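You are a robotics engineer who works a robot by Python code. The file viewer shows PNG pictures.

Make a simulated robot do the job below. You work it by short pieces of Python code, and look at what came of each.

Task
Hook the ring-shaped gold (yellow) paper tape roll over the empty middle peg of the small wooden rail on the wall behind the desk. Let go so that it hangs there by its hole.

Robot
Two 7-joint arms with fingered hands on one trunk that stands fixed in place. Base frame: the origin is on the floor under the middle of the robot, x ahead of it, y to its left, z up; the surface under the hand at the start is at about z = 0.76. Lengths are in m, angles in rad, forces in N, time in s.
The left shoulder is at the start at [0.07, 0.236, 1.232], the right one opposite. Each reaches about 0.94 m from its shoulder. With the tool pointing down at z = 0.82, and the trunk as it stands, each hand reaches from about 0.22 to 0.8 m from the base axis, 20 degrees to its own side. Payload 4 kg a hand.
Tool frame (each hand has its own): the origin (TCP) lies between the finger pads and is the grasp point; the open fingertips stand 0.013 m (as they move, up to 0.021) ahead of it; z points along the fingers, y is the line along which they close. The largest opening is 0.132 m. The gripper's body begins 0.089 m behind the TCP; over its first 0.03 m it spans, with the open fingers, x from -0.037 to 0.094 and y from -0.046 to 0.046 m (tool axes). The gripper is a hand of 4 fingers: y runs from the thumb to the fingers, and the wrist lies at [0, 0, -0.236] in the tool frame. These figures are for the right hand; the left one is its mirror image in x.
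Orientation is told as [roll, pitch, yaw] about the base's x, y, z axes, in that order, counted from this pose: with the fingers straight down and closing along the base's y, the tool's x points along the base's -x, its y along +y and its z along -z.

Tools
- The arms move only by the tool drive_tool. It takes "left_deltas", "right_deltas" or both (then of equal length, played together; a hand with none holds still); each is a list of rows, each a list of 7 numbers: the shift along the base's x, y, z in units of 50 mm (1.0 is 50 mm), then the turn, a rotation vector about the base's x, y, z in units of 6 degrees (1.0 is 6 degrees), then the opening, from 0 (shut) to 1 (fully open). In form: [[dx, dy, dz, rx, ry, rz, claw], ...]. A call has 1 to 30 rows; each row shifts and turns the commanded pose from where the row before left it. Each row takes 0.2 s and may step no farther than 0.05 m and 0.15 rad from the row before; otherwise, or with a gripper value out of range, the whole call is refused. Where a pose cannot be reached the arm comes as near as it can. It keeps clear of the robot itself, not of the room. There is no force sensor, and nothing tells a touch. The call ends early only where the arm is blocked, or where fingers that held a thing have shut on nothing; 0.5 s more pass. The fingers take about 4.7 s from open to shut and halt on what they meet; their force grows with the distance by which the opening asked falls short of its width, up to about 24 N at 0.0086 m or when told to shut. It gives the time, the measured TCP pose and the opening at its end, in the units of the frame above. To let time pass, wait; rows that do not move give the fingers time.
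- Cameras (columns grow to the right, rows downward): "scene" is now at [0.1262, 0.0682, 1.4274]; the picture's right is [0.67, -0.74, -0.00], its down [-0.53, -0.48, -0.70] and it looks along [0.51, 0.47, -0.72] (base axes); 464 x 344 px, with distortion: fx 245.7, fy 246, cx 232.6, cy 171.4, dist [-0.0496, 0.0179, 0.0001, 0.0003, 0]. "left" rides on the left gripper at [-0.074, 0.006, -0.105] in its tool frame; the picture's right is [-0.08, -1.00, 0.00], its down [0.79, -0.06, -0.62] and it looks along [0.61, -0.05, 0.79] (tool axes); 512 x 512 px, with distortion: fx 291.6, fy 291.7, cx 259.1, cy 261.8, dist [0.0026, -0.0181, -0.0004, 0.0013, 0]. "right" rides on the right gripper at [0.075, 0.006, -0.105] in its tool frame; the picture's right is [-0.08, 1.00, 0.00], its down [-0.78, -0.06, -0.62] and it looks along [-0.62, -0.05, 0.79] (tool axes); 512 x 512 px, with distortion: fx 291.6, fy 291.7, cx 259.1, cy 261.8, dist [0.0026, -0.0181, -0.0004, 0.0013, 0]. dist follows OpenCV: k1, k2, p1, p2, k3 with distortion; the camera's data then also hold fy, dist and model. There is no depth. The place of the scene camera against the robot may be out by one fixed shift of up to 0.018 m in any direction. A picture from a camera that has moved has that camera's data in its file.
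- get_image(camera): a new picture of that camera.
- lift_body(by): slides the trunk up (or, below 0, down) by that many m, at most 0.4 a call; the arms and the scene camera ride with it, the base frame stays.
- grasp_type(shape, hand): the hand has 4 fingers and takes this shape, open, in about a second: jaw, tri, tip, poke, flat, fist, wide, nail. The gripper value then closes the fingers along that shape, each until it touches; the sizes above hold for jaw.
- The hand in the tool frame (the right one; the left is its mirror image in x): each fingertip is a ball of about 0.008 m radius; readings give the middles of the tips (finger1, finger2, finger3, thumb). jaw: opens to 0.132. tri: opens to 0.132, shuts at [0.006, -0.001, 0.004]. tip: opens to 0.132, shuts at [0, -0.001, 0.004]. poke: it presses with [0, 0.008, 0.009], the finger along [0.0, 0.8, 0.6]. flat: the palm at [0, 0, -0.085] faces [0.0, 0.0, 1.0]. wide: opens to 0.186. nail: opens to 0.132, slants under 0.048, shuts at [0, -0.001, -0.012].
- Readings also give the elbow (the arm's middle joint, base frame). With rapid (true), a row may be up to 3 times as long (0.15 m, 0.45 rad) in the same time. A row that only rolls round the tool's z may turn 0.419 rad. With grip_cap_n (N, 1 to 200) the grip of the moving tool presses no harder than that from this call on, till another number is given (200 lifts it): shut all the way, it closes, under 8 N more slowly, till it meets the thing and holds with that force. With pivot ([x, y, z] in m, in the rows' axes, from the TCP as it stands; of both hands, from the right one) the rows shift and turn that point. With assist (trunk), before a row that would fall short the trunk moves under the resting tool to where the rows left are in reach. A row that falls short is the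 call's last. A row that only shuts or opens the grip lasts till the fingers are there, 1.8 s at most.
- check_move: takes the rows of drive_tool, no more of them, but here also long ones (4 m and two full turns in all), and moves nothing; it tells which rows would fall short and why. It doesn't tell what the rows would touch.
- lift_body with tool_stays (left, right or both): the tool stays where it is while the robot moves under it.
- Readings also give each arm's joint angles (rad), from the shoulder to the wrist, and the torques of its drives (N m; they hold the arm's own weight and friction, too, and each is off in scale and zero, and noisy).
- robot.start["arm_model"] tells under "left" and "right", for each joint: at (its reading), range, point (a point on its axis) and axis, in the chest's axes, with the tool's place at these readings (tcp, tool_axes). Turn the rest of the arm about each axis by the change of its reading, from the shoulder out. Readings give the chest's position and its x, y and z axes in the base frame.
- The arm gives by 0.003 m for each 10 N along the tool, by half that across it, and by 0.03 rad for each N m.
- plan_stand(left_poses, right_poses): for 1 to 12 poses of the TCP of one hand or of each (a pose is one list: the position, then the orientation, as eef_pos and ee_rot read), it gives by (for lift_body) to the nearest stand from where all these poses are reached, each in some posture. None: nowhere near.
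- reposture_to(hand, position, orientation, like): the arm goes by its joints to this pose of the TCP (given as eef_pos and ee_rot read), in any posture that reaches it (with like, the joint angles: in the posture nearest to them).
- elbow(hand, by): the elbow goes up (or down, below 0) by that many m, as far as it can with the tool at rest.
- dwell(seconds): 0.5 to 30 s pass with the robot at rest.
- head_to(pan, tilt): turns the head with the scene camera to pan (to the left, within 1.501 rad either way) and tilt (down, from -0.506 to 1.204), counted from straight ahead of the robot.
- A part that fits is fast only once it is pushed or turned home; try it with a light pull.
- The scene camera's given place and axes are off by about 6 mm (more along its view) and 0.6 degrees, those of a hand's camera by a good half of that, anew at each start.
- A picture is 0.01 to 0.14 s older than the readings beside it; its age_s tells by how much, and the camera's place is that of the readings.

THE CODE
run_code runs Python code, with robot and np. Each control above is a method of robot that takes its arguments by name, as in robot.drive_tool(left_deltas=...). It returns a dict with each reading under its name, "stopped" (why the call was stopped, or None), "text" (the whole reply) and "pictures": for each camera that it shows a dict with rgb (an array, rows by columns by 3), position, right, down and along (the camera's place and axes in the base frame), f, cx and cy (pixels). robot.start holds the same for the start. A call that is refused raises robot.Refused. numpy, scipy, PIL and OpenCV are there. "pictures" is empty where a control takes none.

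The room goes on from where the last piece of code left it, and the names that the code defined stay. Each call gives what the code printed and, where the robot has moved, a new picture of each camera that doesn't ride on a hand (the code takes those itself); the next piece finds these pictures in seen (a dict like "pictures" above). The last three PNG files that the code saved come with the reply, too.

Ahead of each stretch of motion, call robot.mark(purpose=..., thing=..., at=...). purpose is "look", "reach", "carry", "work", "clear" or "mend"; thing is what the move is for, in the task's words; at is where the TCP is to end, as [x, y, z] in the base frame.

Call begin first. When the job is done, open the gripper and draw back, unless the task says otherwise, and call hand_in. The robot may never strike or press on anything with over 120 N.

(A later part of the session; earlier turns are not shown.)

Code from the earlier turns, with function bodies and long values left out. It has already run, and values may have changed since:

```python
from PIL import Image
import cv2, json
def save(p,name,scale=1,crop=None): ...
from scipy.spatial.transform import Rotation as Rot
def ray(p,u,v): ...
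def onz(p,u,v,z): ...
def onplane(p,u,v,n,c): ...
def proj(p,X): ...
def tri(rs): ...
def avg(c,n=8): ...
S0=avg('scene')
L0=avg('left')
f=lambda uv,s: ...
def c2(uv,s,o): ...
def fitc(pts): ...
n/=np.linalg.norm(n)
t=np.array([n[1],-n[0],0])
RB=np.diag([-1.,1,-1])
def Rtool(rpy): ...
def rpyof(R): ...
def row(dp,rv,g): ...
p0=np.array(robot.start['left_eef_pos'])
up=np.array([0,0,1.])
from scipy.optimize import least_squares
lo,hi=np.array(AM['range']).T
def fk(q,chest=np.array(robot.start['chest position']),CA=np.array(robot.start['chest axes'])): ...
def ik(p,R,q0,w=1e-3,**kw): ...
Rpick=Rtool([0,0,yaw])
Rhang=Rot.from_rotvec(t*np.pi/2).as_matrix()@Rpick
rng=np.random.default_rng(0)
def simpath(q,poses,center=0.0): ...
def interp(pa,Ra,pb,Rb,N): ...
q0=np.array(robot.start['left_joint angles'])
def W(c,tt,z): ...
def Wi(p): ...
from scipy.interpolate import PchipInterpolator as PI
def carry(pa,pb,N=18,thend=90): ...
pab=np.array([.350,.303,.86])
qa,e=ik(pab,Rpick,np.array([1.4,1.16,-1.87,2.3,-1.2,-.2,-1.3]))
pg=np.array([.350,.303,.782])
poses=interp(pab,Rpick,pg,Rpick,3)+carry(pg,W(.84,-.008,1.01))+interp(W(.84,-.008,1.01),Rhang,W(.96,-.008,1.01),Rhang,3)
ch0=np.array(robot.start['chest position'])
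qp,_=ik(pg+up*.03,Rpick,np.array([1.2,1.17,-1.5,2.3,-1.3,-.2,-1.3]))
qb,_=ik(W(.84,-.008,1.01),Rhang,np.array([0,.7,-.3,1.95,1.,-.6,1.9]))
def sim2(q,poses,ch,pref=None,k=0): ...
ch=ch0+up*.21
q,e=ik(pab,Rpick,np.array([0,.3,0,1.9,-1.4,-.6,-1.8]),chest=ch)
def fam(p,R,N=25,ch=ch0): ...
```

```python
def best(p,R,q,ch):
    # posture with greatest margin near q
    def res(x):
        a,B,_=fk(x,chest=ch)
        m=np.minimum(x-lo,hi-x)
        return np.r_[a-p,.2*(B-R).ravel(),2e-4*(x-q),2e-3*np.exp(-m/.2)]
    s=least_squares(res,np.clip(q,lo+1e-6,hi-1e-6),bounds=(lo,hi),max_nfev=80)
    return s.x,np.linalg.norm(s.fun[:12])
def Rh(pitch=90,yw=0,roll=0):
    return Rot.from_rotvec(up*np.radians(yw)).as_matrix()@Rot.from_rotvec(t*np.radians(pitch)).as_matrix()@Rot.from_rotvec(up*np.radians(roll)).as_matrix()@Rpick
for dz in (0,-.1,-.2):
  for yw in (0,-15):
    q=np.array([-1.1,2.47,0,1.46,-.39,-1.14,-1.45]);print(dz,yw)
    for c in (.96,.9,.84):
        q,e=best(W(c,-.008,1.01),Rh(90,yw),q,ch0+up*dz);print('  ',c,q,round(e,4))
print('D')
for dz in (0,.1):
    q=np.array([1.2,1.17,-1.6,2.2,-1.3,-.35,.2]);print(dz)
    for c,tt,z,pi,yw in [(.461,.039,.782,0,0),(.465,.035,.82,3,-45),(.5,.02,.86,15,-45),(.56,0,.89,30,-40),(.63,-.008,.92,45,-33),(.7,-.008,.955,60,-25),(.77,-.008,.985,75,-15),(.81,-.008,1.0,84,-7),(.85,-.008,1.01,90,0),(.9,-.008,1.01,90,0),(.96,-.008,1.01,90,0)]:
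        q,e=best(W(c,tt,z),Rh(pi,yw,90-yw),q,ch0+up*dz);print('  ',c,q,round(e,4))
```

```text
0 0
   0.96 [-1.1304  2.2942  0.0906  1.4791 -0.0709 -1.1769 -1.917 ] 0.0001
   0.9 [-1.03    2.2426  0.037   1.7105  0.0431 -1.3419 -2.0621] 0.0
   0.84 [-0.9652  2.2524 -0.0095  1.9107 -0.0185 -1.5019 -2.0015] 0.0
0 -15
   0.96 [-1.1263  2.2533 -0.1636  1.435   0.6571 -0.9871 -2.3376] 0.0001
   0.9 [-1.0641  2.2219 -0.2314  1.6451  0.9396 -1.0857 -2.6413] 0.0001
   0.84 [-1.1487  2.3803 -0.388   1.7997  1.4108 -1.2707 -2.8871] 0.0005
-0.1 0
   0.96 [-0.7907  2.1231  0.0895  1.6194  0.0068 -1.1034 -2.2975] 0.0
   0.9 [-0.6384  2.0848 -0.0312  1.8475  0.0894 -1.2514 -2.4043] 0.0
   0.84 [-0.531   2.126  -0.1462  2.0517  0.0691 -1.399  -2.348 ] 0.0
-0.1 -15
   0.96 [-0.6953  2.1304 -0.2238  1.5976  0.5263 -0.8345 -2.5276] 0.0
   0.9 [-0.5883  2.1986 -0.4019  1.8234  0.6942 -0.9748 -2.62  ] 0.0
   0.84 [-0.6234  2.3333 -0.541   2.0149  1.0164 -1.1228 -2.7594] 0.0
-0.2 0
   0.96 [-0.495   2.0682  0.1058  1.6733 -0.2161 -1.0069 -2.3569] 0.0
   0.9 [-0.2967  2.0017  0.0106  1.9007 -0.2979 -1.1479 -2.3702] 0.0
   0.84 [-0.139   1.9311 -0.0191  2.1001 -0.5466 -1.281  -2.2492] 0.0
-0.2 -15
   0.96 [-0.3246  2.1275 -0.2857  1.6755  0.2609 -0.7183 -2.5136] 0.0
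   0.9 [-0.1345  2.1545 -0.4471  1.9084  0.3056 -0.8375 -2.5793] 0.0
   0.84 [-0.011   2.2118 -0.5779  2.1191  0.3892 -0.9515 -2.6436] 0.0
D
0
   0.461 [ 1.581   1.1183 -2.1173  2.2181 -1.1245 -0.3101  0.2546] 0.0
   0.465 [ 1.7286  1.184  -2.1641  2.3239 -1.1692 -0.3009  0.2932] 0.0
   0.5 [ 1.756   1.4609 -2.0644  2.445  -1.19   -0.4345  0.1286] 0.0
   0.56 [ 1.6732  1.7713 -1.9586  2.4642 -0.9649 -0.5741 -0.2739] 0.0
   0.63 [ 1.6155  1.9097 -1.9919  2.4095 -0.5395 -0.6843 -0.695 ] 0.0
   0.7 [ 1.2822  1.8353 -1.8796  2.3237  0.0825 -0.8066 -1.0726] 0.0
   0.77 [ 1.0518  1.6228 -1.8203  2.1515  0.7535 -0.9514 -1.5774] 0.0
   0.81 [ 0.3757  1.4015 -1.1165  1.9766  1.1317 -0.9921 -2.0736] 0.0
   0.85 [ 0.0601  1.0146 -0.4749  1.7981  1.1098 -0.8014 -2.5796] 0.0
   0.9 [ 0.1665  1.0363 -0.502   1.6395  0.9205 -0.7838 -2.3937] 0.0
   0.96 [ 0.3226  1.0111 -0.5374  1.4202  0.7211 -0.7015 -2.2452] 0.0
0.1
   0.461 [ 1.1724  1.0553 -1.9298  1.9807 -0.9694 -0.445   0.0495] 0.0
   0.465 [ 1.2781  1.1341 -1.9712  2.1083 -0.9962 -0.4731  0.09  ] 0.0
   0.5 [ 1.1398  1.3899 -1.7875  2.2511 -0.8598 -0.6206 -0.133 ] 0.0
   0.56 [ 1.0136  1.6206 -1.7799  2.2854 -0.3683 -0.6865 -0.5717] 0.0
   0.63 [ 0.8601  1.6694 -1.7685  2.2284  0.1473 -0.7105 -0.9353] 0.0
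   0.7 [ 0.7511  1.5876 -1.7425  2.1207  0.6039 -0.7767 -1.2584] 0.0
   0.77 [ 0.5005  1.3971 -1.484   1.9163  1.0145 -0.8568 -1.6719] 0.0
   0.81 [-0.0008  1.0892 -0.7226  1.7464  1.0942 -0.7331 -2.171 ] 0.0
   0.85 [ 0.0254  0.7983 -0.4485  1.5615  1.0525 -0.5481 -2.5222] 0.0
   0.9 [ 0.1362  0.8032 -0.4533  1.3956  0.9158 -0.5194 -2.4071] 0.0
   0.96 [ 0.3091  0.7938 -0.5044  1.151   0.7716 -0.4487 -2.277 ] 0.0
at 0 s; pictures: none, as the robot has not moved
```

```python
def carry(pa,pb,N=18,ywm=-20):
    a=Wi(pa);b=Wi(pb)
    S=[0,.12,.3,.55,.8,1]
    K=np.array([[a[0],a[1],a[2],0,0],[a[0]+.003,a[1],a[2]+.035,1,0],[a[0]+.07,a[1]-.02,a[2]+.095,14,ywm*.4],[a[0]+.21,b[1],b[2]-.075,44,ywm],[b[0]-.06,b[1],b[2]-.02,75,ywm*.7],[b[0],b[1],b[2],90,0]])
    F=PI(S,K)
    return [(W(*F(s)[:3]),Rh(F(s)[3],F(s)[4])) for s in np.linspace(0,1,N+1)[1:]]
for dz in (-.15,-.2):
    ch=ch0+up*dz
    poses=interp(p0+up*dz,RB,pab,Rpick,6)+interp(pab,Rpick,pg,Rpick,2)+carry(pg,W(.86,-.008,1.01))+interp(W(.86,-.008,1.01),Rhang,W(.96,-.008,1.01),Rhang,4)
    print(dz);print(sim2(q0,poses,ch)[1::2]);print(sim2(q0,poses,ch,(lo+hi)/2,.1)[1::2])
```

```text
-0.15
[[ 0.0373  2.3188  0.1606  2.244  -1.1706  0.6781 -2.0116  0.0913  0.4858  1.3233  0.    ]
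 [-0.0903  2.2782  0.2425  2.3765 -1.0827  0.5423 -1.5436  0.1205  0.4937  1.3102  0.    ]
 [-0.2886  2.3036  0.3348  2.4685 -0.972   0.3817 -1.0928  0.166   0.4859  1.304   0.    ]
 [-0.5533  2.3055  0.3068  2.4485 -0.8735  0.126  -1.0999  0.2208  0.486   1.2707  0.    ]
 [-0.4394  2.3062  0.3158  2.4678 -0.9188  0.2141 -1.0877  0.1985  0.4857  1.2871  0.    ]
 [-0.2816  2.3012  0.2793  2.4741 -0.9968  0.2378 -1.1942  0.1644  0.4876  1.3028  0.    ]
 [-0.1081  2.2651  0.1769  2.4694 -1.0684  0.1355 -1.4028  0.1244  0.498   1.3042  0.    ]
 [ 0.1159  2.1709 -0.0354  2.4577 -1.0746 -0.0932 -1.6849  0.0778  0.5219  1.2799  0.    ]
 [ 0.339   2.1091 -0.3197  2.4117 -0.9304 -0.3498 -1.9583  0.0409  0.5379  1.2522  0.    ]
 [ 0.4095  2.0583 -0.4921  2.3415 -0.7089 -0.621  -2.1564  0.0351  0.5484  1.2306  0.    ]
 [ 0.3804  1.9855 -0.599   2.2477 -0.3689 -0.8668 -2.4196  0.0474  0.5596  1.2069  0.    ]
 [ 0.2221  1.8819 -0.546   2.1459 -0.0213 -1.0647 -2.7058  0.0754  0.5703  1.1768  0.0001]
 [-0.3118  1.9008 -0.1284  2.0243  0.2055 -1.2925 -2.7943  0.1322  0.5645  1.1763  0.0001]
 [-0.4939  1.883   0.0795  1.8499  0.1206 -1.177  -2.7454  0.1485  0.5644  1.1635  0.    ]
 [-0.6859  1.9368  0.2467  1.6583  0.0414 -1.0606 -2.6335  0.176   0.5562  1.1648  0.    ]]
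[[ 0.0486  2.3616  0.1201  2.2478 -1.1119  0.6897 -2.0018  0.0883  0.4762  1.3332  0.    ]
 [-0.0657  2.3491  0.1745  2.38   -0.9901  0.5537 -1.5331  0.1164  0.4781  1.3276  0.    ]
 [-0.2502  2.3899  0.2487  2.4708 -0.8617  0.3892 -1.0848  0.1629  0.4662  1.3258  0.    ]
 [-0.5156  2.4031  0.2141  2.451  -0.7521  0.1347 -1.0889  0.2248  0.4635  1.2946  0.    ]
 [-0.3938  2.4252  0.2041  2.4706 -0.7702  0.2237 -1.0764  0.1998  0.4579  1.3164  0.    ]
 [-0.2366  2.4433  0.154   2.4774 -0.8213  0.2493 -1.1821  0.1625  0.4543  1.3368  0.    ]
 [-0.0802  2.4269  0.0519  2.4735 -0.8736  0.1495 -1.3894  0.1216  0.461   1.3424  0.    ]
 [ 0.0943  2.3399 -0.128   2.4622 -0.8755 -0.0772 -1.6689  0.0778  0.487   1.323   0.    ]
 [ 0.2619  2.2332 -0.3413  2.4156 -0.7823 -0.335  -1.9377  0.0447  0.515   1.2884  0.    ]
 [ 0.3183  2.141  -0.4743  2.3442 -0.6155 -0.6095 -2.1282  0.0409  0.5347  1.2577  0.    ]
 [ 0.261   2.0603 -0.5462  2.2489 -0.3114 -0.8588 -2.3641  0.0567  0.5488  1.2332  0.0001]
 [-0.0036  2.043  -0.4273  2.1458 -0.0329 -1.063  -2.4927  0.0983  0.5499  1.2286  0.0001]
 [-0.3468  2.0378 -0.1006  2.0251 -0.1604 -1.2939 -2.3473  0.1508  0.5462  1.2161  0.    ]
 [-0.499   2.1601 -0.0474  1.8472 -0.2334 -1.1676 -2.1441  0.1885  0.5242  1.2358  0.    ]
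 [-0.6424  2.2827 -0.0476  1.6532 -0.2447 -1.0334 -1.98    0.2296  0.4986  1.2443  0.    ]]
-0.2
[[ 0.0572  2.3415  0.1729  2.2215 -1.1901  0.7236 -2.0327  0.0861  0.48    1.2796  0.    ]
 [-0.0242  2.3073  0.2668  2.3453 -1.1224  0.6437 -1.5713  0.1053  0.4864  1.271   0.    ]
 [-0.15    2.3185  0.3659  2.4446 -1.0301  0.5508 -1.1132  0.1348  0.4817  1.2697  0.    ]
 [-0.3789  2.2997  0.323   2.4692 -0.94    0.2869 -1.0905  0.1853  0.4871  1.2432  0.    ]
 [-0.2769  2.3074  0.3396  2.4704 -0.9813  0.3825 -1.0907  0.1636  0.4849  1.2562  0.    ]
 [-0.1378  2.3151  0.3106  2.4555 -1.0586  0.4073 -1.2182  0.1322  0.4836  1.2683  0.    ]
 [ 0.0147  2.2917  0.2192  2.4359 -1.1303  0.3007 -1.4389  0.0965  0.491   1.2672  0.    ]
 [ 0.2111  2.2014  0.0375  2.4217 -1.1485  0.068  -1.7066  0.0568  0.5144  1.2402  0.    ]
 [ 0.414   2.1165 -0.2042  2.3815 -1.0582 -0.2029 -1.945   0.0271  0.5348  1.2048  0.    ]
 [ 0.4873  2.0573 -0.3664  2.3213 -0.8906 -0.4965 -2.1006  0.0238  0.5469  1.1808  0.    ]
 [ 0.4762  1.9854 -0.4779  2.24   -0.6317 -0.776  -2.301   0.0359  0.5583  1.1577  0.    ]
 [ 0.3659  1.8828 -0.4564  2.1513 -0.3874 -1.0099 -2.5144  0.0621  0.5694  1.1297  0.    ]
 [-0.0609  1.795  -0.1016  2.0451 -0.1509 -1.2575 -2.7251  0.1049  0.574   1.1044  0.0001]
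 [-0.3262  1.8446  0.1124  1.8688 -0.1268 -1.1439 -2.6883  0.1299  0.5681  1.1145  0.    ]
 [-0.5358  1.9307  0.2476  1.6759 -0.1311 -1.0241 -2.5958  0.1615  0.557   1.1282  0.    ]]
[[ 0.0696  2.3857  0.1301  2.2258 -1.1284  0.7364 -2.0217  0.0826  0.4699  1.2895  0.    ]
 [ 0.0043  2.3826  0.192   2.3498 -1.0212  0.6578 -1.5584  0.099   0.4693  1.2886  0.    ]
 [-0.1041  2.4132  0.2676  2.4477 -0.9053  0.5611 -1.1028  0.1269  0.4596  1.2926  0.    ]
 [-0.3346  2.4092  0.2179  2.4718 -0.8022  0.2959 -1.0803  0.1845  0.4619  1.2706  0.    ]
 [-0.2234  2.4376  0.2144  2.4736 -0.8159  0.3934 -1.0789  0.1588  0.4544  1.288   0.    ]
 [-0.0836  2.4693  0.1695  2.4599 -0.8635  0.4223 -1.2034  0.1231  0.4468  1.3039  0.    ]
 [ 0.0536  2.4695  0.0738  2.4419 -0.911   0.321  -1.421   0.0859  0.4491  1.3069  0.    ]
 [ 0.2054  2.3986 -0.0883  2.4286 -0.9127  0.0923 -1.6853  0.0481  0.4716  1.2874  0.    ]
 [ 0.34    2.2975 -0.2687  2.3888 -0.843  -0.1767 -1.9164  0.0229  0.4997  1.2542  0.    ]
 [ 0.3737  2.2044 -0.3764  2.3276 -0.7235 -0.4717 -2.0595  0.0248  0.5214  1.2258  0.    ]
 [ 0.3232  2.1148 -0.4371  2.2441 -0.5161 -0.7543 -2.2281  0.0427  0.5387  1.2011  0.    ]
 [ 0.1242  2.0721 -0.3539  2.1527 -0.3387 -0.9848 -2.3151  0.079   0.5445  1.1922  0.    ]
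 [-0.2091  2.0116 -0.0222  2.0343 -0.4905 -1.2268 -2.205   0.1306  0.5491  1.1702  0.0001]
 [-0.3716  2.1925 -0.0447  1.8591 -0.4035 -1.0907 -2.0613  0.1715  0.5178  1.2084  0.    ]
 [-0.5207  2.3186 -0.0734  1.668  -0.3307 -0.9575 -1.9514  0.2131  0.4909  1.2202  0.    ]]
at 0 s; pictures: none, as the robot has not moved
```

```python
robot.mark(purpose="reach",thing="gold paper tape roll",at=[0.375,0.421,1.001])
r=robot.lift_body(by=-0.16);print(r['text'])
S1=avg('scene');L1=avg('left')
save(S1,'s.png',3);save(L1,'l.png',2)
print({k:v for k,v in S1.items() if k!='rgb'});print({k:v for k,v in L1.items() if k!='rgb'})
```

```text
time: 2.6
left_eef_pos: [0.3743, 0.422, 1.0022]
left_ee_rot: [-0.002, 0.003, 0.0]
left_finger_gap: 0.1314
left_shape: jaw
left_fingertips: [[-0.0221, 0.0745, 0.0054], [0.0001, 0.0742, 0.005], [0.0241, 0.0742, 0.0052], [-0.0008, -0.0768, 0.0032]]
left_joint angles: [0.108, 2.41, 0.084, 2.089, -1.237, 0.808, -2.491]
left_joint torques: [7.11, 9.94, 5.54, -5.6, 0.05, -0.11, 0.14]
left_elbow: [0.072, 0.4707, 1.3344]
right_eef_pos: [0.5551, 0.0701, 0.9732]
right_ee_rot: [-0.003, 0.001, 0.002]
right_finger_gap: 0.132
right_shape: jaw
right_fingertips: [[0.0233, 0.0742, 0.0046], [0.0008, 0.0744, 0.0042], [-0.0225, 0.0743, 0.005], [0.0002, -0.0744, 0.0041]]
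right_joint angles: [2.215, -0.183, -1.983, 1.058, -1.461, 0.805, 1.147]
right_joint torques: [19.53, 5.12, 5.44, -5.52, -0.07, 0.14, 0.04]
right_elbow: [0.345, -0.1458, 1.2661]
trunk travel left (down, up): [-0.552, 0.388]
chest position: [0.0025, 0.0019, 1.0713]
chest axes: [[1.0, 0.0, -0.0027], [0.0, 1.0, -0.0018], [0.0027, 0.0018, 1.0]]
head pan, tilt: [0.737, 0.799]
{'position': array([0.1255, 0.0676, 1.2678]), 'right': array([ 0.6715, -0.741 , -0.0005]), 'down': array([-0.5328, -0.4824, -0.6953]), 'along': array([ 0.515 ,  0.4671, -0.7187]), 'f': 245.7, 'cx': 232.6, 'cy': 171.4, 'fy': 246.0, 'dist': array([-0.0496,  0.0179,  0.0001,  0.0003,  0.    ]), 'model': 'radial', 'age_s': 0.039}
{'position': array([0.4492, 0.4268, 1.1075]), 'right': array([ 0.0771, -0.997 ,  0.0022]), 'down': array([-0.7839, -0.0592,  0.6182]), 'along': array([-0.6162, -0.0493, -0.7861]), 'f': 291.6, 'cx': 259.1, 'cy': 261.8, 'fy': 291.7, 'dist': array([ 0.0026, -0.0181, -0.0004,  0.0013,  0.    ]), 'model': 'radial', 'age_s': 0.045}
at 3 s; pictures: scene, s.png, l.png
```

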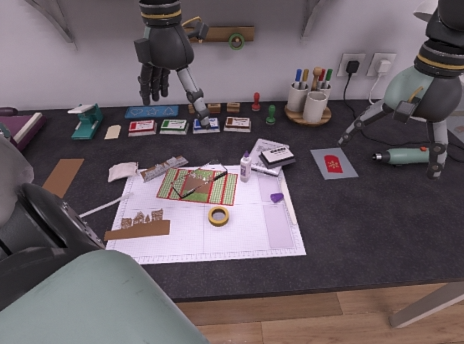

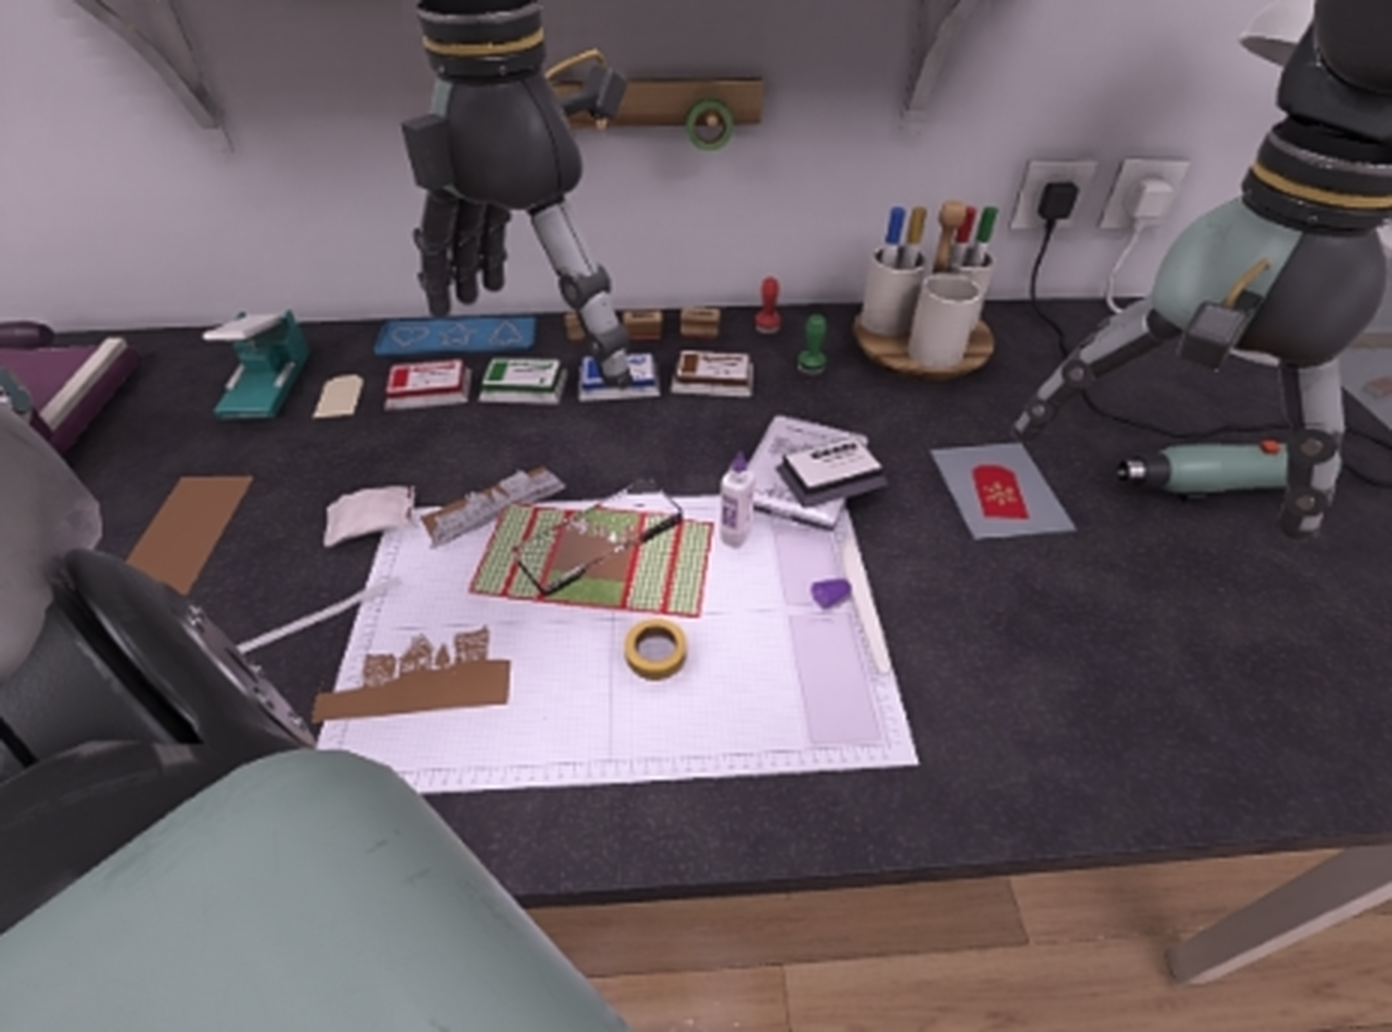

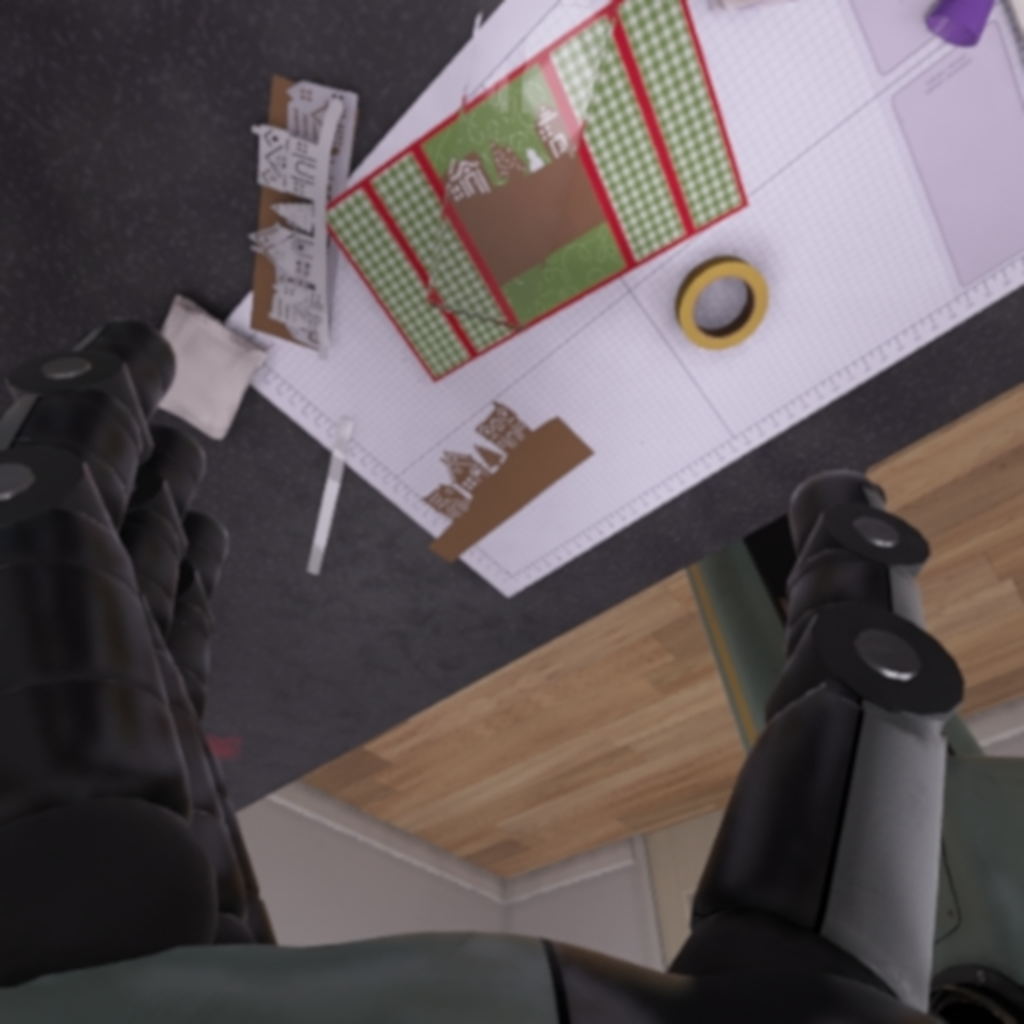

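```python
cur=r
for a,b in [((681,165),(748,205)),((459,300),(436,381)),((577,361),(594,453)),((550,331),(557,417)),((511,489),(508,598))]:
    print(tri([ray(L0,*f(a,2)),ray(L1,*f(b,2))]))
for a,b in [((878,848),(918,765)),((700,714),(700,617)),((504,692),(470,592)),((755,226),(763,80)),((753,260),(760,123)),((613.5,274),(602,123)),((710,268),(710,121)),((708.5,267),(710,124.5))]:
    X,e=tri([ray(S0,*f(a,3)),ray(S1,*f(b,3))]);print(X,Wi(X),e)
for uv in [(830,402,830,305),(400,416,330,322)]:
    print(Wi(onz(S0,*f(uv[:2],3),.76)),Wi(onz(S1,*f(uv[2:],3),.76)))
save(L1,'c.png',10,(330,120,394,184));save(S1,'a.png',10,(170,10,270,60))
def rows_for(poses,p,R,g):
    out=[];g=np.broadcast_to(g,(len(poses),))
    for (pp,RR),gg in zip(poses,g):
        out.append(row(pp-p,Rot.from_matrix(RR@R.T).as_rotvec(),gg));p,R=pp,RR
    return out
pc=np.array(cur['left_eef_pos']);Rc=Rtool(cur['left_ee_rot'])
poses=interp(pc,Rc,pab,Rpick,4)+interp(pab,Rpick,pg,Rpick,2)+carry(pg,W(.86,-.008,1.01))+interp(W(.86,-.008,1.01),Rhang,W(.96,-.008,1.01),Rhang,4)
print(robot.check_move(left_deltas=rows_for(poses,pc,Rc,.6))['text'])
```

```text
(array([0.4012, 0.304 , 0.7692]), [0.0007902715253289234, 0.0007902715253288354])
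(array([0.2884, 0.4655, 0.7611]), [0.0006967753269215446, 0.0006967753269214468])
(array([0.2403, 0.3569, 0.7552]), [4.666438679704928e-05, 4.666438679708585e-05])
(array([0.2644, 0.385 , 0.7516]), [0.0007195439525652003, 0.0007195439525652678])
(array([0.0966, 0.4074, 0.7594]), [0.00047703366775886873, 0.00047703366775887274])
[0.4022 0.109  0.7727] [0.3588 0.2119 0.7727] [6.665728800086557e-05, 6.665728800080388e-05]
[0.3952 0.311  0.7712] [0.4986 0.0659 0.7712] [1.162387779270941e-05, 1.1623877792728387e-05]
[0.2795 0.4699 0.777 ] [ 0.5315 -0.1279  0.777 ] [0.0009956653745050057, 0.000995665374505043]
[0.8093 0.5964 1.0366] [0.9919 0.1632 1.0366] [0.0002489583067204176, 0.00024895830672059816]
[0.8056 0.5941 0.9951] [0.9877 0.1621 0.9951] [2.6587756086799592e-05, 2.6587756086982514e-05]
[0.6301 0.6536 1.024 ] [ 0.9079 -0.0051  1.024 ] [0.0008447205287787319, 0.0008447205287787707]
[0.7221 0.5923 1.017 ] [0.9282 0.1036 1.017 ] [0.0006753360551094864, 0.0006753360551096169]
[0.7391 0.6084 1.0061] [0.9516 0.1045 1.0061] [0.00021978582547451615, 0.00021978582547463535]
[1.0018 0.2907 0.76  ] [1.004  0.2714 0.76  ]
[ 1.0094 -0.3418  0.76  ] [ 1.0076 -0.3877  0.76  ]
every row is in reach
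left fingertips at the last pose, as now bent (base frame): [[0.614, 0.747, 1.034], [0.614, 0.747, 1.011], [0.614, 0.747, 0.988], [0.721, 0.642, 1.011]]
at 3 s; pictures: scene, c.png, a.png
```

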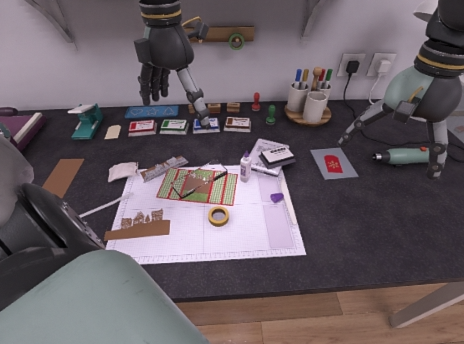

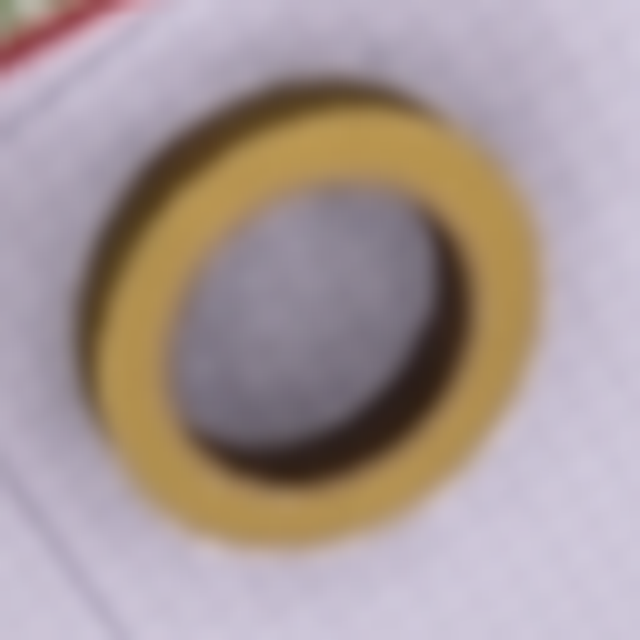

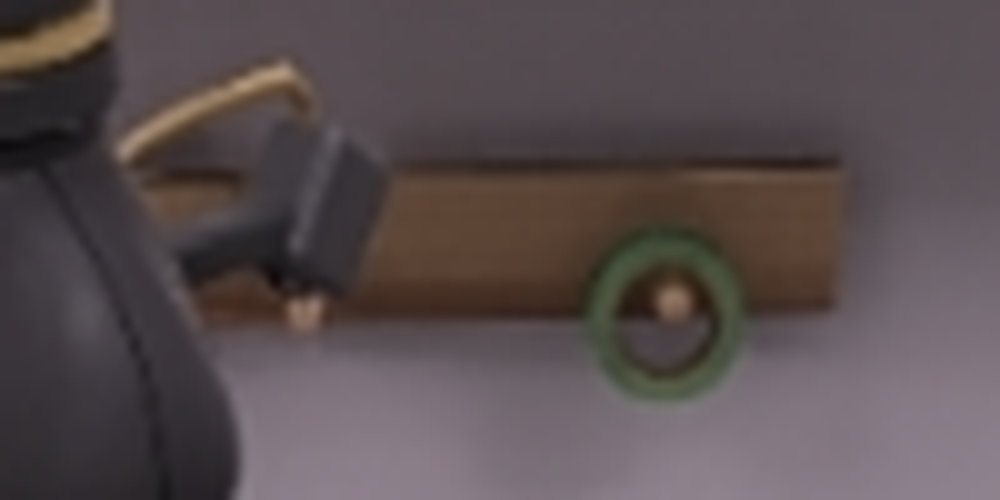

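```python
out1=[(350,103),(480,155),(545,290),(470,470),(280,549),(140,480),(97,370),(180,185)]
inn1=[(340,182),(430,215),(477,310),(420,435),(285,491),(195,445),(167,370),(220,240)]
for z in [.77,.78]:
    print(fitc([onz(L1,*c2(q,10,(330,120)),z) for q in out1]),fitc([onz(L1,*c2(q,10,(330,120)),z) for q in inn1]))
def sinterp(pa,Ra,pb,Rb,N):
    rv=Rot.from_matrix(Rb@Ra.T).as_rotvec()
    u=np.linspace(0,1,N+1)[1:]; u=u*u*(3-2*u)
    return [(pa+(pb-pa)*s,Rot.from_rotvec(rv*s).as_matrix()@Ra) for s in u]
pab=np.array([.350,.3035,.83])
robot.mark(purpose="reach",thing="gold paper tape roll",at=pab.tolist())
N=11
cur=robot.drive_tool(left_deltas=rows_for(sinterp(pc,Rc,pab,Rpick,N),pc,Rc,np.linspace(1,.56,N+1)[1:]))
print(cur['text'])
S2=avg('scene');L2=avg('left')
save(S2,'s.png',3);save(L2,'l.png',2);save(S2,'a.png',10,(145,10,265,60))
```

```text
(array([0.3501, 0.3013]), np.float64(0.024897631640624297)) (array([0.3497, 0.3013]), np.float64(0.01727110060489227))
(array([0.353 , 0.3051]), np.float64(0.024159924036458714)) (array([0.3527, 0.305 ]), np.float64(0.016759364290672804))
time: 5.8
left_eef_pos: [0.35, 0.3034, 0.8321]
left_ee_rot: [0.003, -0.001, 0.798]
left_finger_gap: 0.0732
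left_shape: jaw
left_fingertips: [[-0.0227, 0.044, 0.0047], [0.0007, 0.0447, 0.0047], [0.0236, 0.0445, 0.0049], [-0.0005, -0.0455, 0.0033]]
left_joint angles: [-0.346, 2.302, 0.342, 2.485, -0.958, 0.319, -1.072]
left_joint torques: [10.33, 8.41, 5.67, -2.95, -0.15, 0.09, 0.13]
left_elbow: [0.1823, 0.4887, 1.2889]
right_eef_pos: [0.5546, 0.0691, 0.9719]
right_ee_rot: [-0.004, 0.001, 0.002]
right_finger_gap: 0.132
right_shape: jaw
right_fingertips: [[0.0233, 0.0742, 0.0046], [0.0008, 0.0744, 0.0042], [-0.0225, 0.0743, 0.005], [0.0002, -0.0744, 0.0041]]
right_joint angles: [2.215, -0.183, -1.983, 1.058, -1.461, 0.805, 1.148]
right_joint torques: [19.93, 5.34, 5.65, -5.66, -0.13, 0.27, 0.02]
right_elbow: [0.3464, -0.1442, 1.2633]
left joints allow a turn about the tool's z of: [1.92, -4.014]
trunk travel left (down, up): [-0.552, 0.388]
chest position: [0.0029, 0.0018, 1.0712]
chest axes: [[1.0, 0.0, -0.0031], [0.0, 1.0, -0.0017], [0.0031, 0.0017, 1.0]]
head pan, tilt: [0.737, 0.799]
at 6 s; pictures: scene, s.png, l.png, a.png
```

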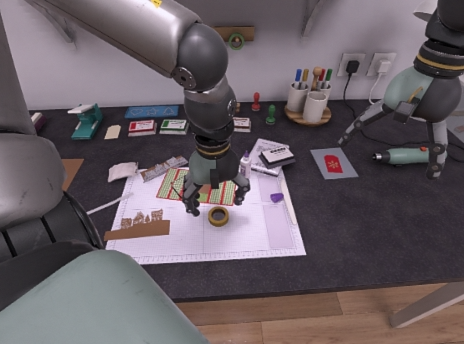

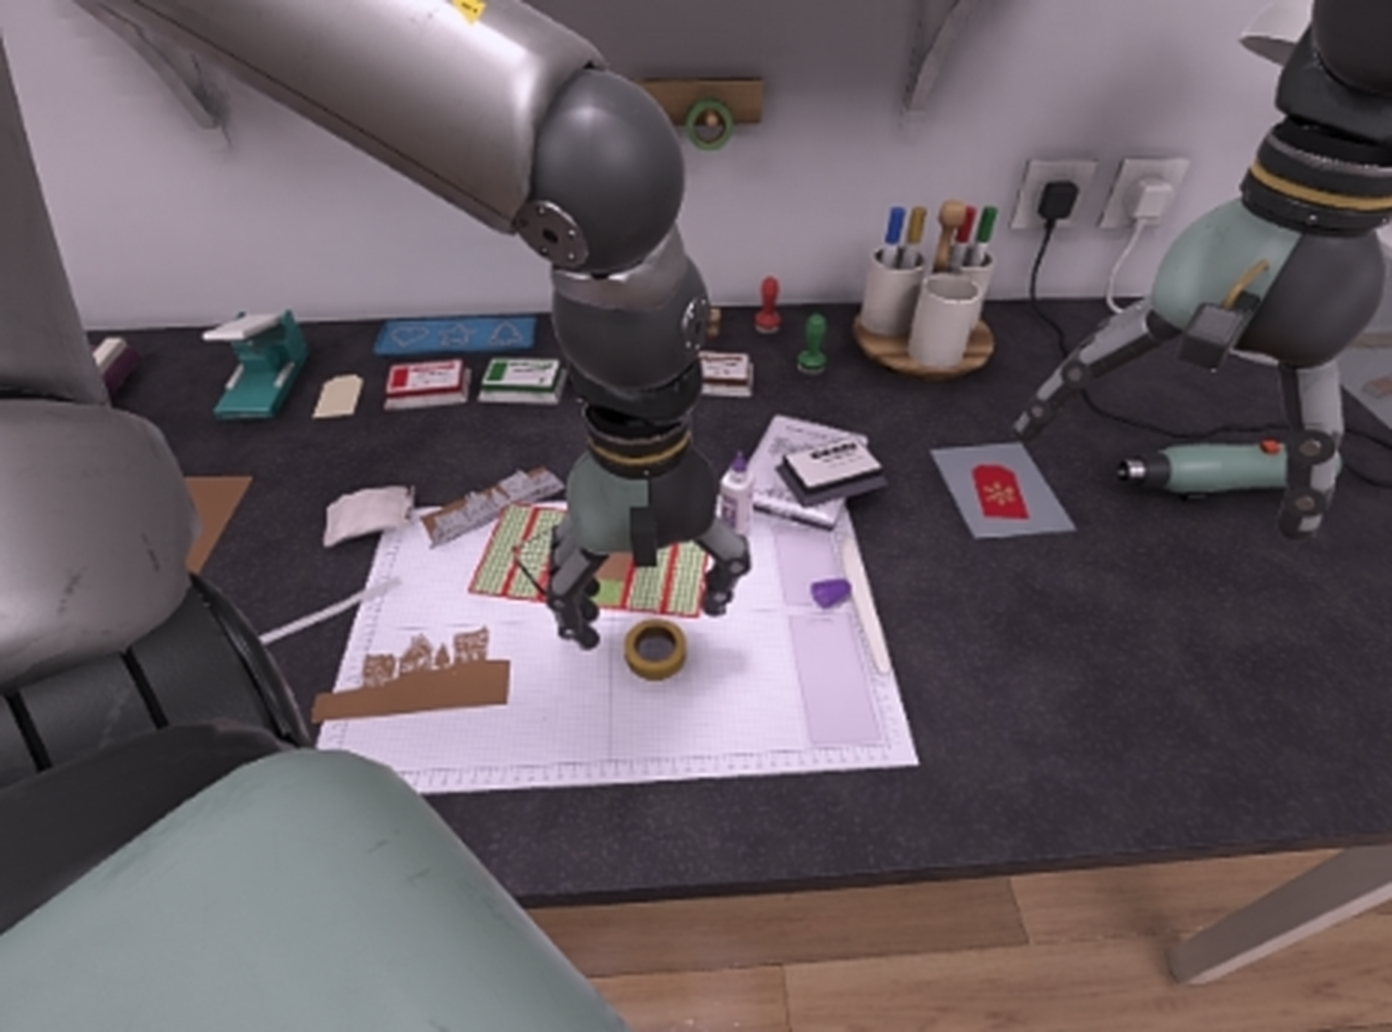

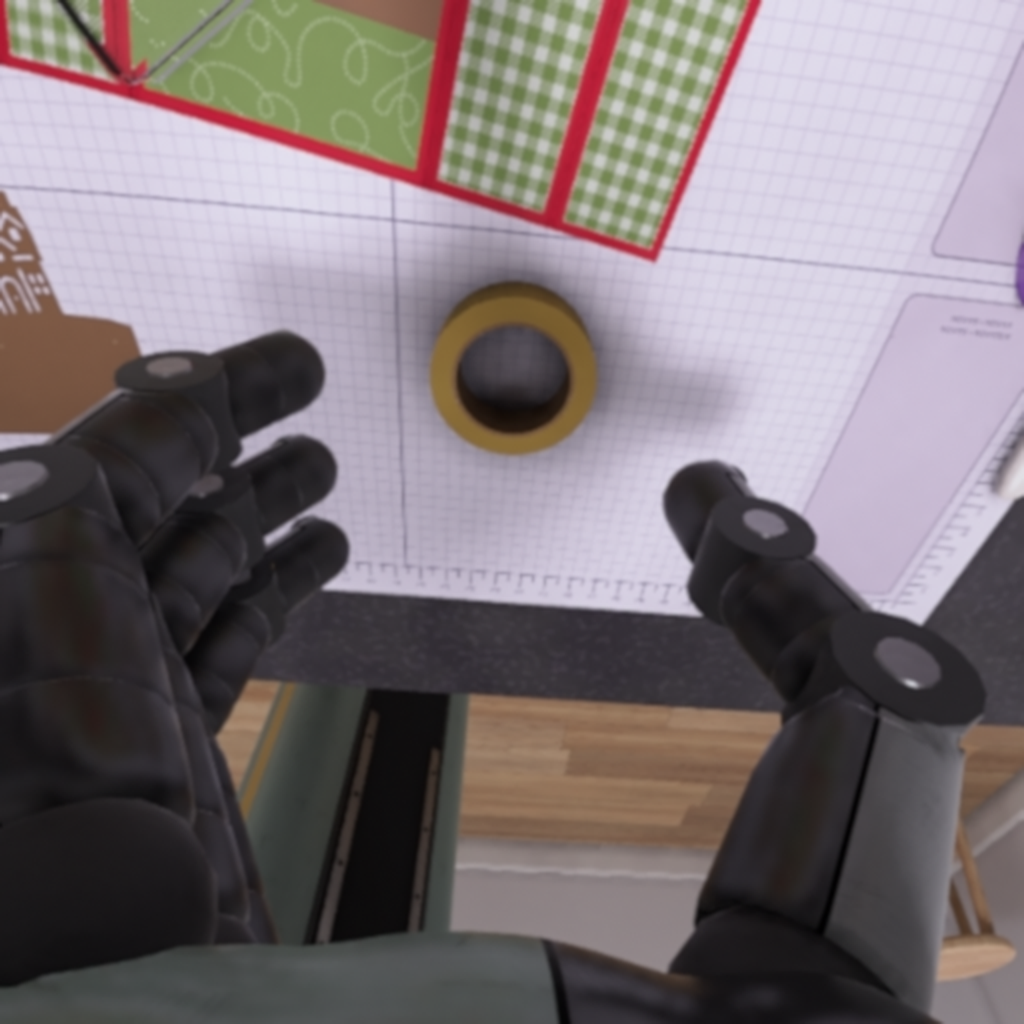

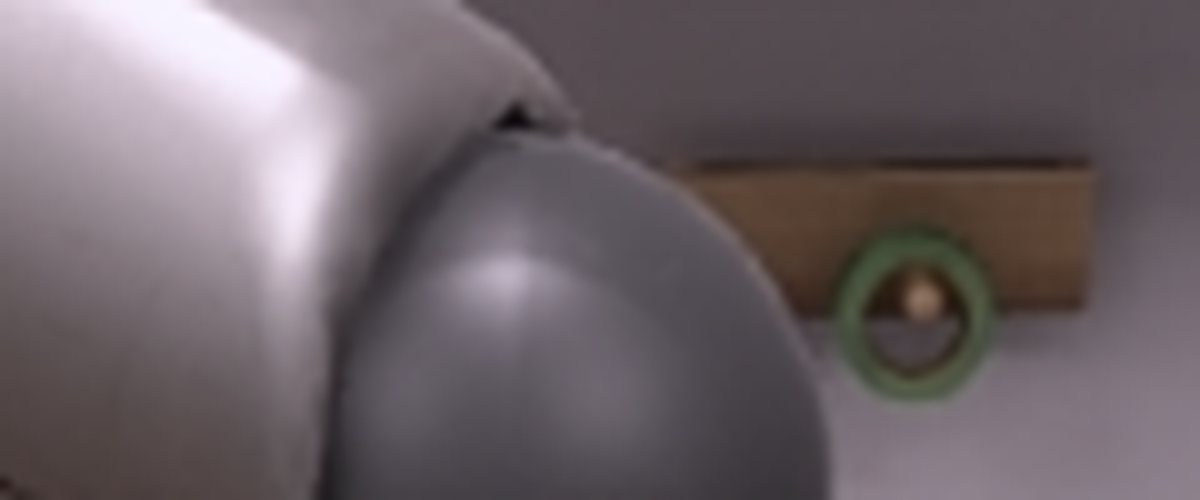

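```python
from PIL import ImageDraw
cur2=cur
def overlay(p,curves,name,scale=2,crop=(0,0,512,512)):
    im=Image.fromarray(np.asarray(p['rgb']).astype(np.uint8)).crop(crop)
    im=im.resize((im.width*scale,im.height*scale),Image.LANCZOS);d=ImageDraw.Draw(im)
    for X,col in curves:
        for u,v in (proj(p,X)+.5-np.array(crop[:2]))*scale-.5:
            d.ellipse((u-1,v-1,u+1,v+1),fill=col)
    im.save(name)
def circ(c,ax,r,N=48):
    ax=np.array(ax,float);ax/=np.linalg.norm(ax);a=np.cross(ax,[.3,.5,.1]);a/=np.linalg.norm(a);b=np.cross(ax,a)
    th=np.linspace(0,2*np.pi,N,endpoint=False)
    return c+r*(np.outer(np.cos(th),a)+np.outer(np.sin(th),b))
pc=np.array(cur['left_eef_pos']);Rc=Rtool(cur['left_ee_rot'])
tips=[pc+Rc@np.array(x) for x in cur['left_fingertips']]
out2=[(515,296),(572,318),(598,376),(572,432),(513,455),(455,430),(431,374),(456,319)]
inn2=[(514,323),(554,340),(572,378),(554,417),(513,434),(473,416),(456,376),(474,339)]
for z in [.77,.775,.78]:
    print(z,fitc([onz(L2,*f(q,2),z) for q in out2]),fitc([onz(L2,*f(q,2),z) for q in inn2]))
print('card corner',tri([ray(L0,*f((681,165),2)),ray(L1,*f((748,205),2)),ray(L2,*f((657,263),2))]))
print('cross',tri([ray(L1,*f((621,281),2)),ray(L2,*f((394,219),2))]))
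print('panel',tri([ray(L1,*f((884,75),2)),ray(L2,*f((932,254),2))]))
overlay(L2,[(circ(x,x-L2['position'],.008),'cyan') for x in tips]+[(circ(np.array([.3515,.3032,.775]),up,.0245),'red'),(circ(np.array([.3515,.3032,.76]),up,.0245),'blue'),(circ(np.array([.3515,.3032,.775]),up,.017),'red'),(circ(np.array([.3515,.3032,.76]),up,.017),'blue')],'l.png',4,(100,100,400,320))
```

```text
0.77 (array([0.347 , 0.3026]), np.float64(0.025367372161577004)) (array([0.3469, 0.3029]), np.float64(0.017594962439955654))
0.775 (array([0.3484, 0.3043]), np.float64(0.024605131411533077)) (array([0.3484, 0.3046]), np.float64(0.017066267655107624))
0.78 (array([0.3499, 0.306 ]), np.float64(0.02384289066148024)) (array([0.3499, 0.3063]), np.float64(0.016537572870248485))
card corner (array([0.3992, 0.2996, 0.755 ]), [0.0011498762097957658, 0.0012817014597685038, 0.0008267876413167552])
cross (array([0.348 , 0.3565, 0.7405]), [0.003856646005662051, 0.0038566460056621097])
panel (array([0.4615, 0.2501, 0.7543]), [0.0002087263754770229, 0.00020872637547702836])
at 6 s; pictures: l.png
```

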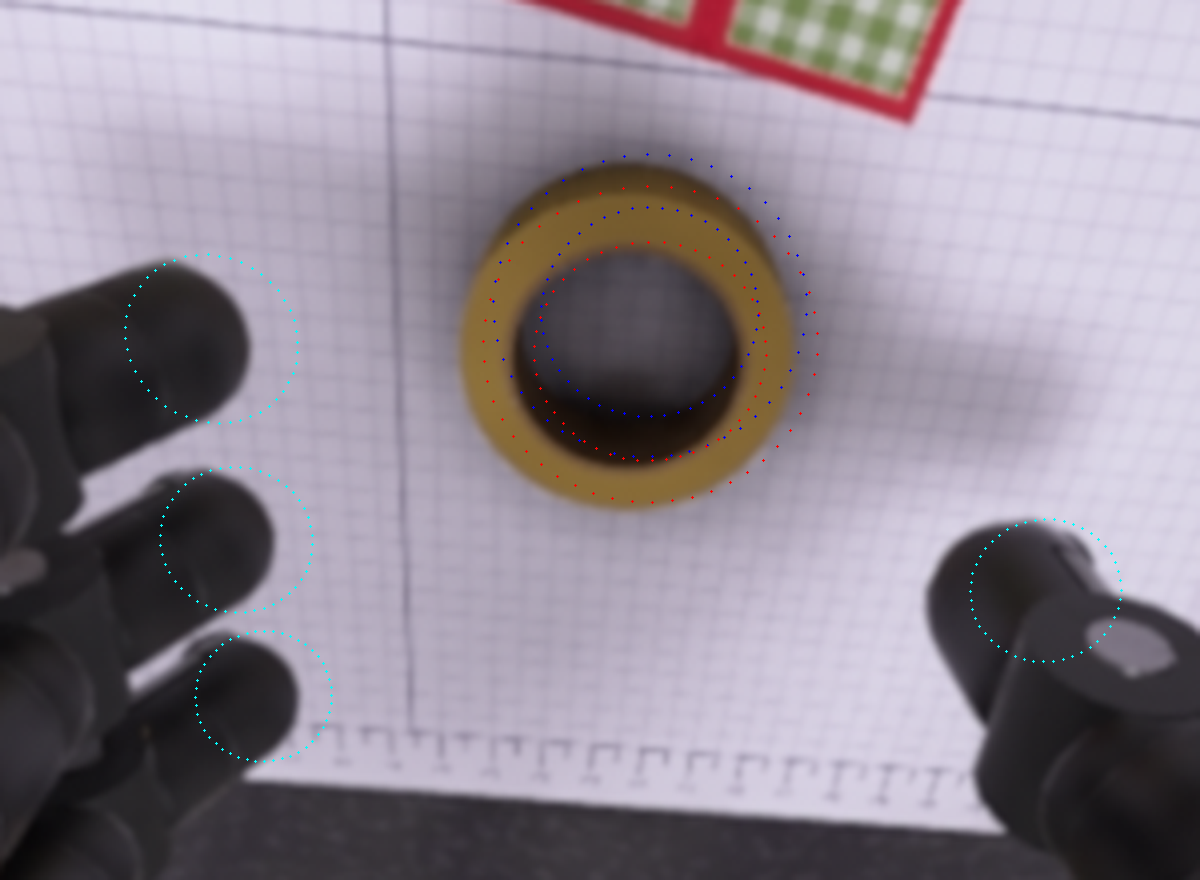

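```python
def ortho(p,z=.757,x0=.22,y0=.2,res=.0008,N=380):
    xs,ys=np.meshgrid(x0+np.arange(N)*res,y0+np.arange(N)*res)
    uv=proj(p,np.c_[xs.ravel(),ys.ravel(),np.full(N*N,z)]).reshape(N,N,2).astype(np.float32)
    g=cv2.remap(np.asarray(p['rgb'],np.float32)[...,1],uv[...,0],uv[...,1],cv2.INTER_CUBIC)
    return g
def oxy(u,v,z=.757): return np.array([.22+u*.0008,.2+v*.0008,z])
views=[L0,L1,L2,S0,S1]
O=[ortho(p) for p in views]
O[2]=cv2.GaussianBlur(O[2],(0,0),1.)
feats=[(657,260),(394,219),(932,254),(912,294),(425,182),(553,220),(128,326),(440,42),(62,312)]
obs=[]
for j,q in enumerate(feats):
    X=onz(L2,*f(q,2),.757);u,v=int(round((X[0]-.22)/.0008)),int(round((X[1]-.2)/.0008))
    h=12;T=O[2][v-h:v+h+1,u-h:u+h+1]
    obs.append((2,j,proj(L2,oxy(u,v))[0]))
    for i in (0,1):
        s=12;M=cv2.matchTemplate(O[i][v-h-s:v+h+s+1,u-h-s:u+h+s+1],T,cv2.TM_CCOEFF_NORMED)
        y,x=np.unravel_index(M.argmax(),M.shape)
        if M.max()>.75 and 0<x<2*s and 0<y<2*s:
            dx=.5*(M[y,x-1]-M[y,x+1])/(M[y,x-1]-2*M[y,x]+M[y,x+1]);dy=.5*(M[y-1,x]-M[y+1,x])/(M[y-1,x]-2*M[y,x]+M[y+1,x])
            obs.append((i,j,proj(views[i],oxy(u+x-s+dx,v+y-s+dy))[0]));print(j,i,round(M.max(),2),round(x-s+dx,1),round(y-s+dy,1))
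def corr(p,x):
    A=np.array([p['right'],p['down'],p['along']]).T
    q=dict(p);q['position']=np.array(p['position'])+A@x[:3]
    B=A@Rot.from_rotvec(x[3:6]).as_matrix();q['right'],q['down'],q['along']=B.T
    return q
tipuv=np.array([c2(q,4,(100,100)) for q in [(165,347),(198,543),(231,699),(1008,597)]])
ringobs=[([c2(q,12,(305,92)) for q in [(360,131),(470,167),(538,300),(490,460),(320,545),(200,490),(157,370),(220,203)]]),[c2(q,10,(330,120)) for q in out1],[f(q,2) for q in out2]]
def res(x):
    cam=x[:6];dv=x[6:24].reshape(3,6);zm=x[24];rc=x[25:28];rr=x[28];XY=x[29:].reshape(-1,2)
    V=[corr(views[i],cam+dv[i]) for i in range(3)]
    o=[cam[:3]/.0035,cam[3:]/.006,dv[:,:3].ravel()/.0006,dv[:,3:].ravel()/.0015]
    o.append((proj(corr(L2,cam),np.array(tips))-tipuv).ravel()/1.5)
    for i,j,uv in obs:o.append((proj(V[i],np.r_[XY[j],zm])[0]-uv)/.5)
    for i in range(3):o.append([(np.linalg.norm(onz(V[i],*q,rc[2])-rc)-rr)/.0005 for q in ringobs[i]])
    return np.concatenate(o)
x0=np.r_[np.zeros(24),.757,.35,.303,.772,.025,np.array([onz(L2,*f(q,2),.757)[:2] for q in feats]).ravel()]
s=least_squares(res,x0,loss='soft_l1',x_scale=.001);sd=np.sqrt(np.diag(np.linalg.inv(s.jac.T@s.jac)))
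print(s.cost,s.x[:6],sd[:6],s.x[24:29],sd[24:29]);camL=s.x[:6];ringc=s.x[25:28];zmat=s.x[24]
```

```text
0 0 0.98 0.9 -0.3
0 1 0.99 2.7 -1.9
1 0 0.93 1.8 -2.5
1 1 0.88 3.7 -3.4
2 0 0.96 -1.1 1.3
2 1 0.98 1.0 -0.8
3 0 0.96 -1.1 1.4
3 1 0.99 1.0 -0.8
4 0 0.97 2.2 -2.1
4 1 0.97 3.7 -3.1
5 0 0.96 1.8 -1.6
5 1 0.97 3.3 -2.5
6 0 0.96 4.3 -2.6
6 1 0.96 5.2 -2.5
7 0 0.9 -0.3 -3.8
7 1 0.88 2.3 -4.2
8 0 0.99 5.1 -4.3
8 1 0.99 5.8 -4.0
13.134593554419371 [ 0.005  -0.0003  0.0009  0.0021 -0.0058 -0.0017] [0.0007 0.0006 0.001  0.0035 0.0041 0.0044] [0.7634 0.352  0.302  0.7754 0.0244] [0.0016 0.0011 0.0011 0.0026 0.0003]
at 6 s; pictures: none, as the robot has not moved
```

```python
pg=np.array([.3515,.3020,.7760])
robot.mark(purpose="reach",thing="gold paper tape roll",at=pg.tolist())
rows=rows_for(sinterp(pc,Rpick,pg,Rpick,6),pc,Rpick,np.linspace(.56,.47,7)[1:])
rows+=[row([0,0,0],[0,0,0],0)]
cur=robot.drive_tool(left_deltas=rows,grip_cap_n=10)
def show(c): print(c['stopped'],*[f"\n{k}: {c[k]}" for k in c if k.startswith('left') or k=='time'])
show(cur)
L3=corr(avg('left'),camL);S3=avg('scene')
save(L3,'l.png',2);save(S3,'s.png',8,(170,160,270,250))
```

```text
None 
time: 7.8 
left_eef_pos: [0.3491, 0.3023, 0.7754] 
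left_ee_rot: [0.01, -0.002, 0.799] 
left_finger_gap: 0.0481 
left_shape: jaw 
left_fingertips: [[-0.0234, 0.0336, 0.0033], [-0.0001, 0.034, 0.0036], [0.0234, 0.0326, 0.0038], [0.0, -0.0287, 0.002]] 
left_joint angles: [-0.548, 2.32, 0.328, 2.461, -0.885, 0.141, -1.072] 
left_joint torques: [9.71, 6.65, 5.34, -2.29, 0.86, -0.32, 0.18] 
left_elbow: [0.2215, 0.4843, 1.2617] 
left joints allow a turn about the tool's z of: [1.92, -4.014]
at 8 s; pictures: scene, l.png, s.png
```

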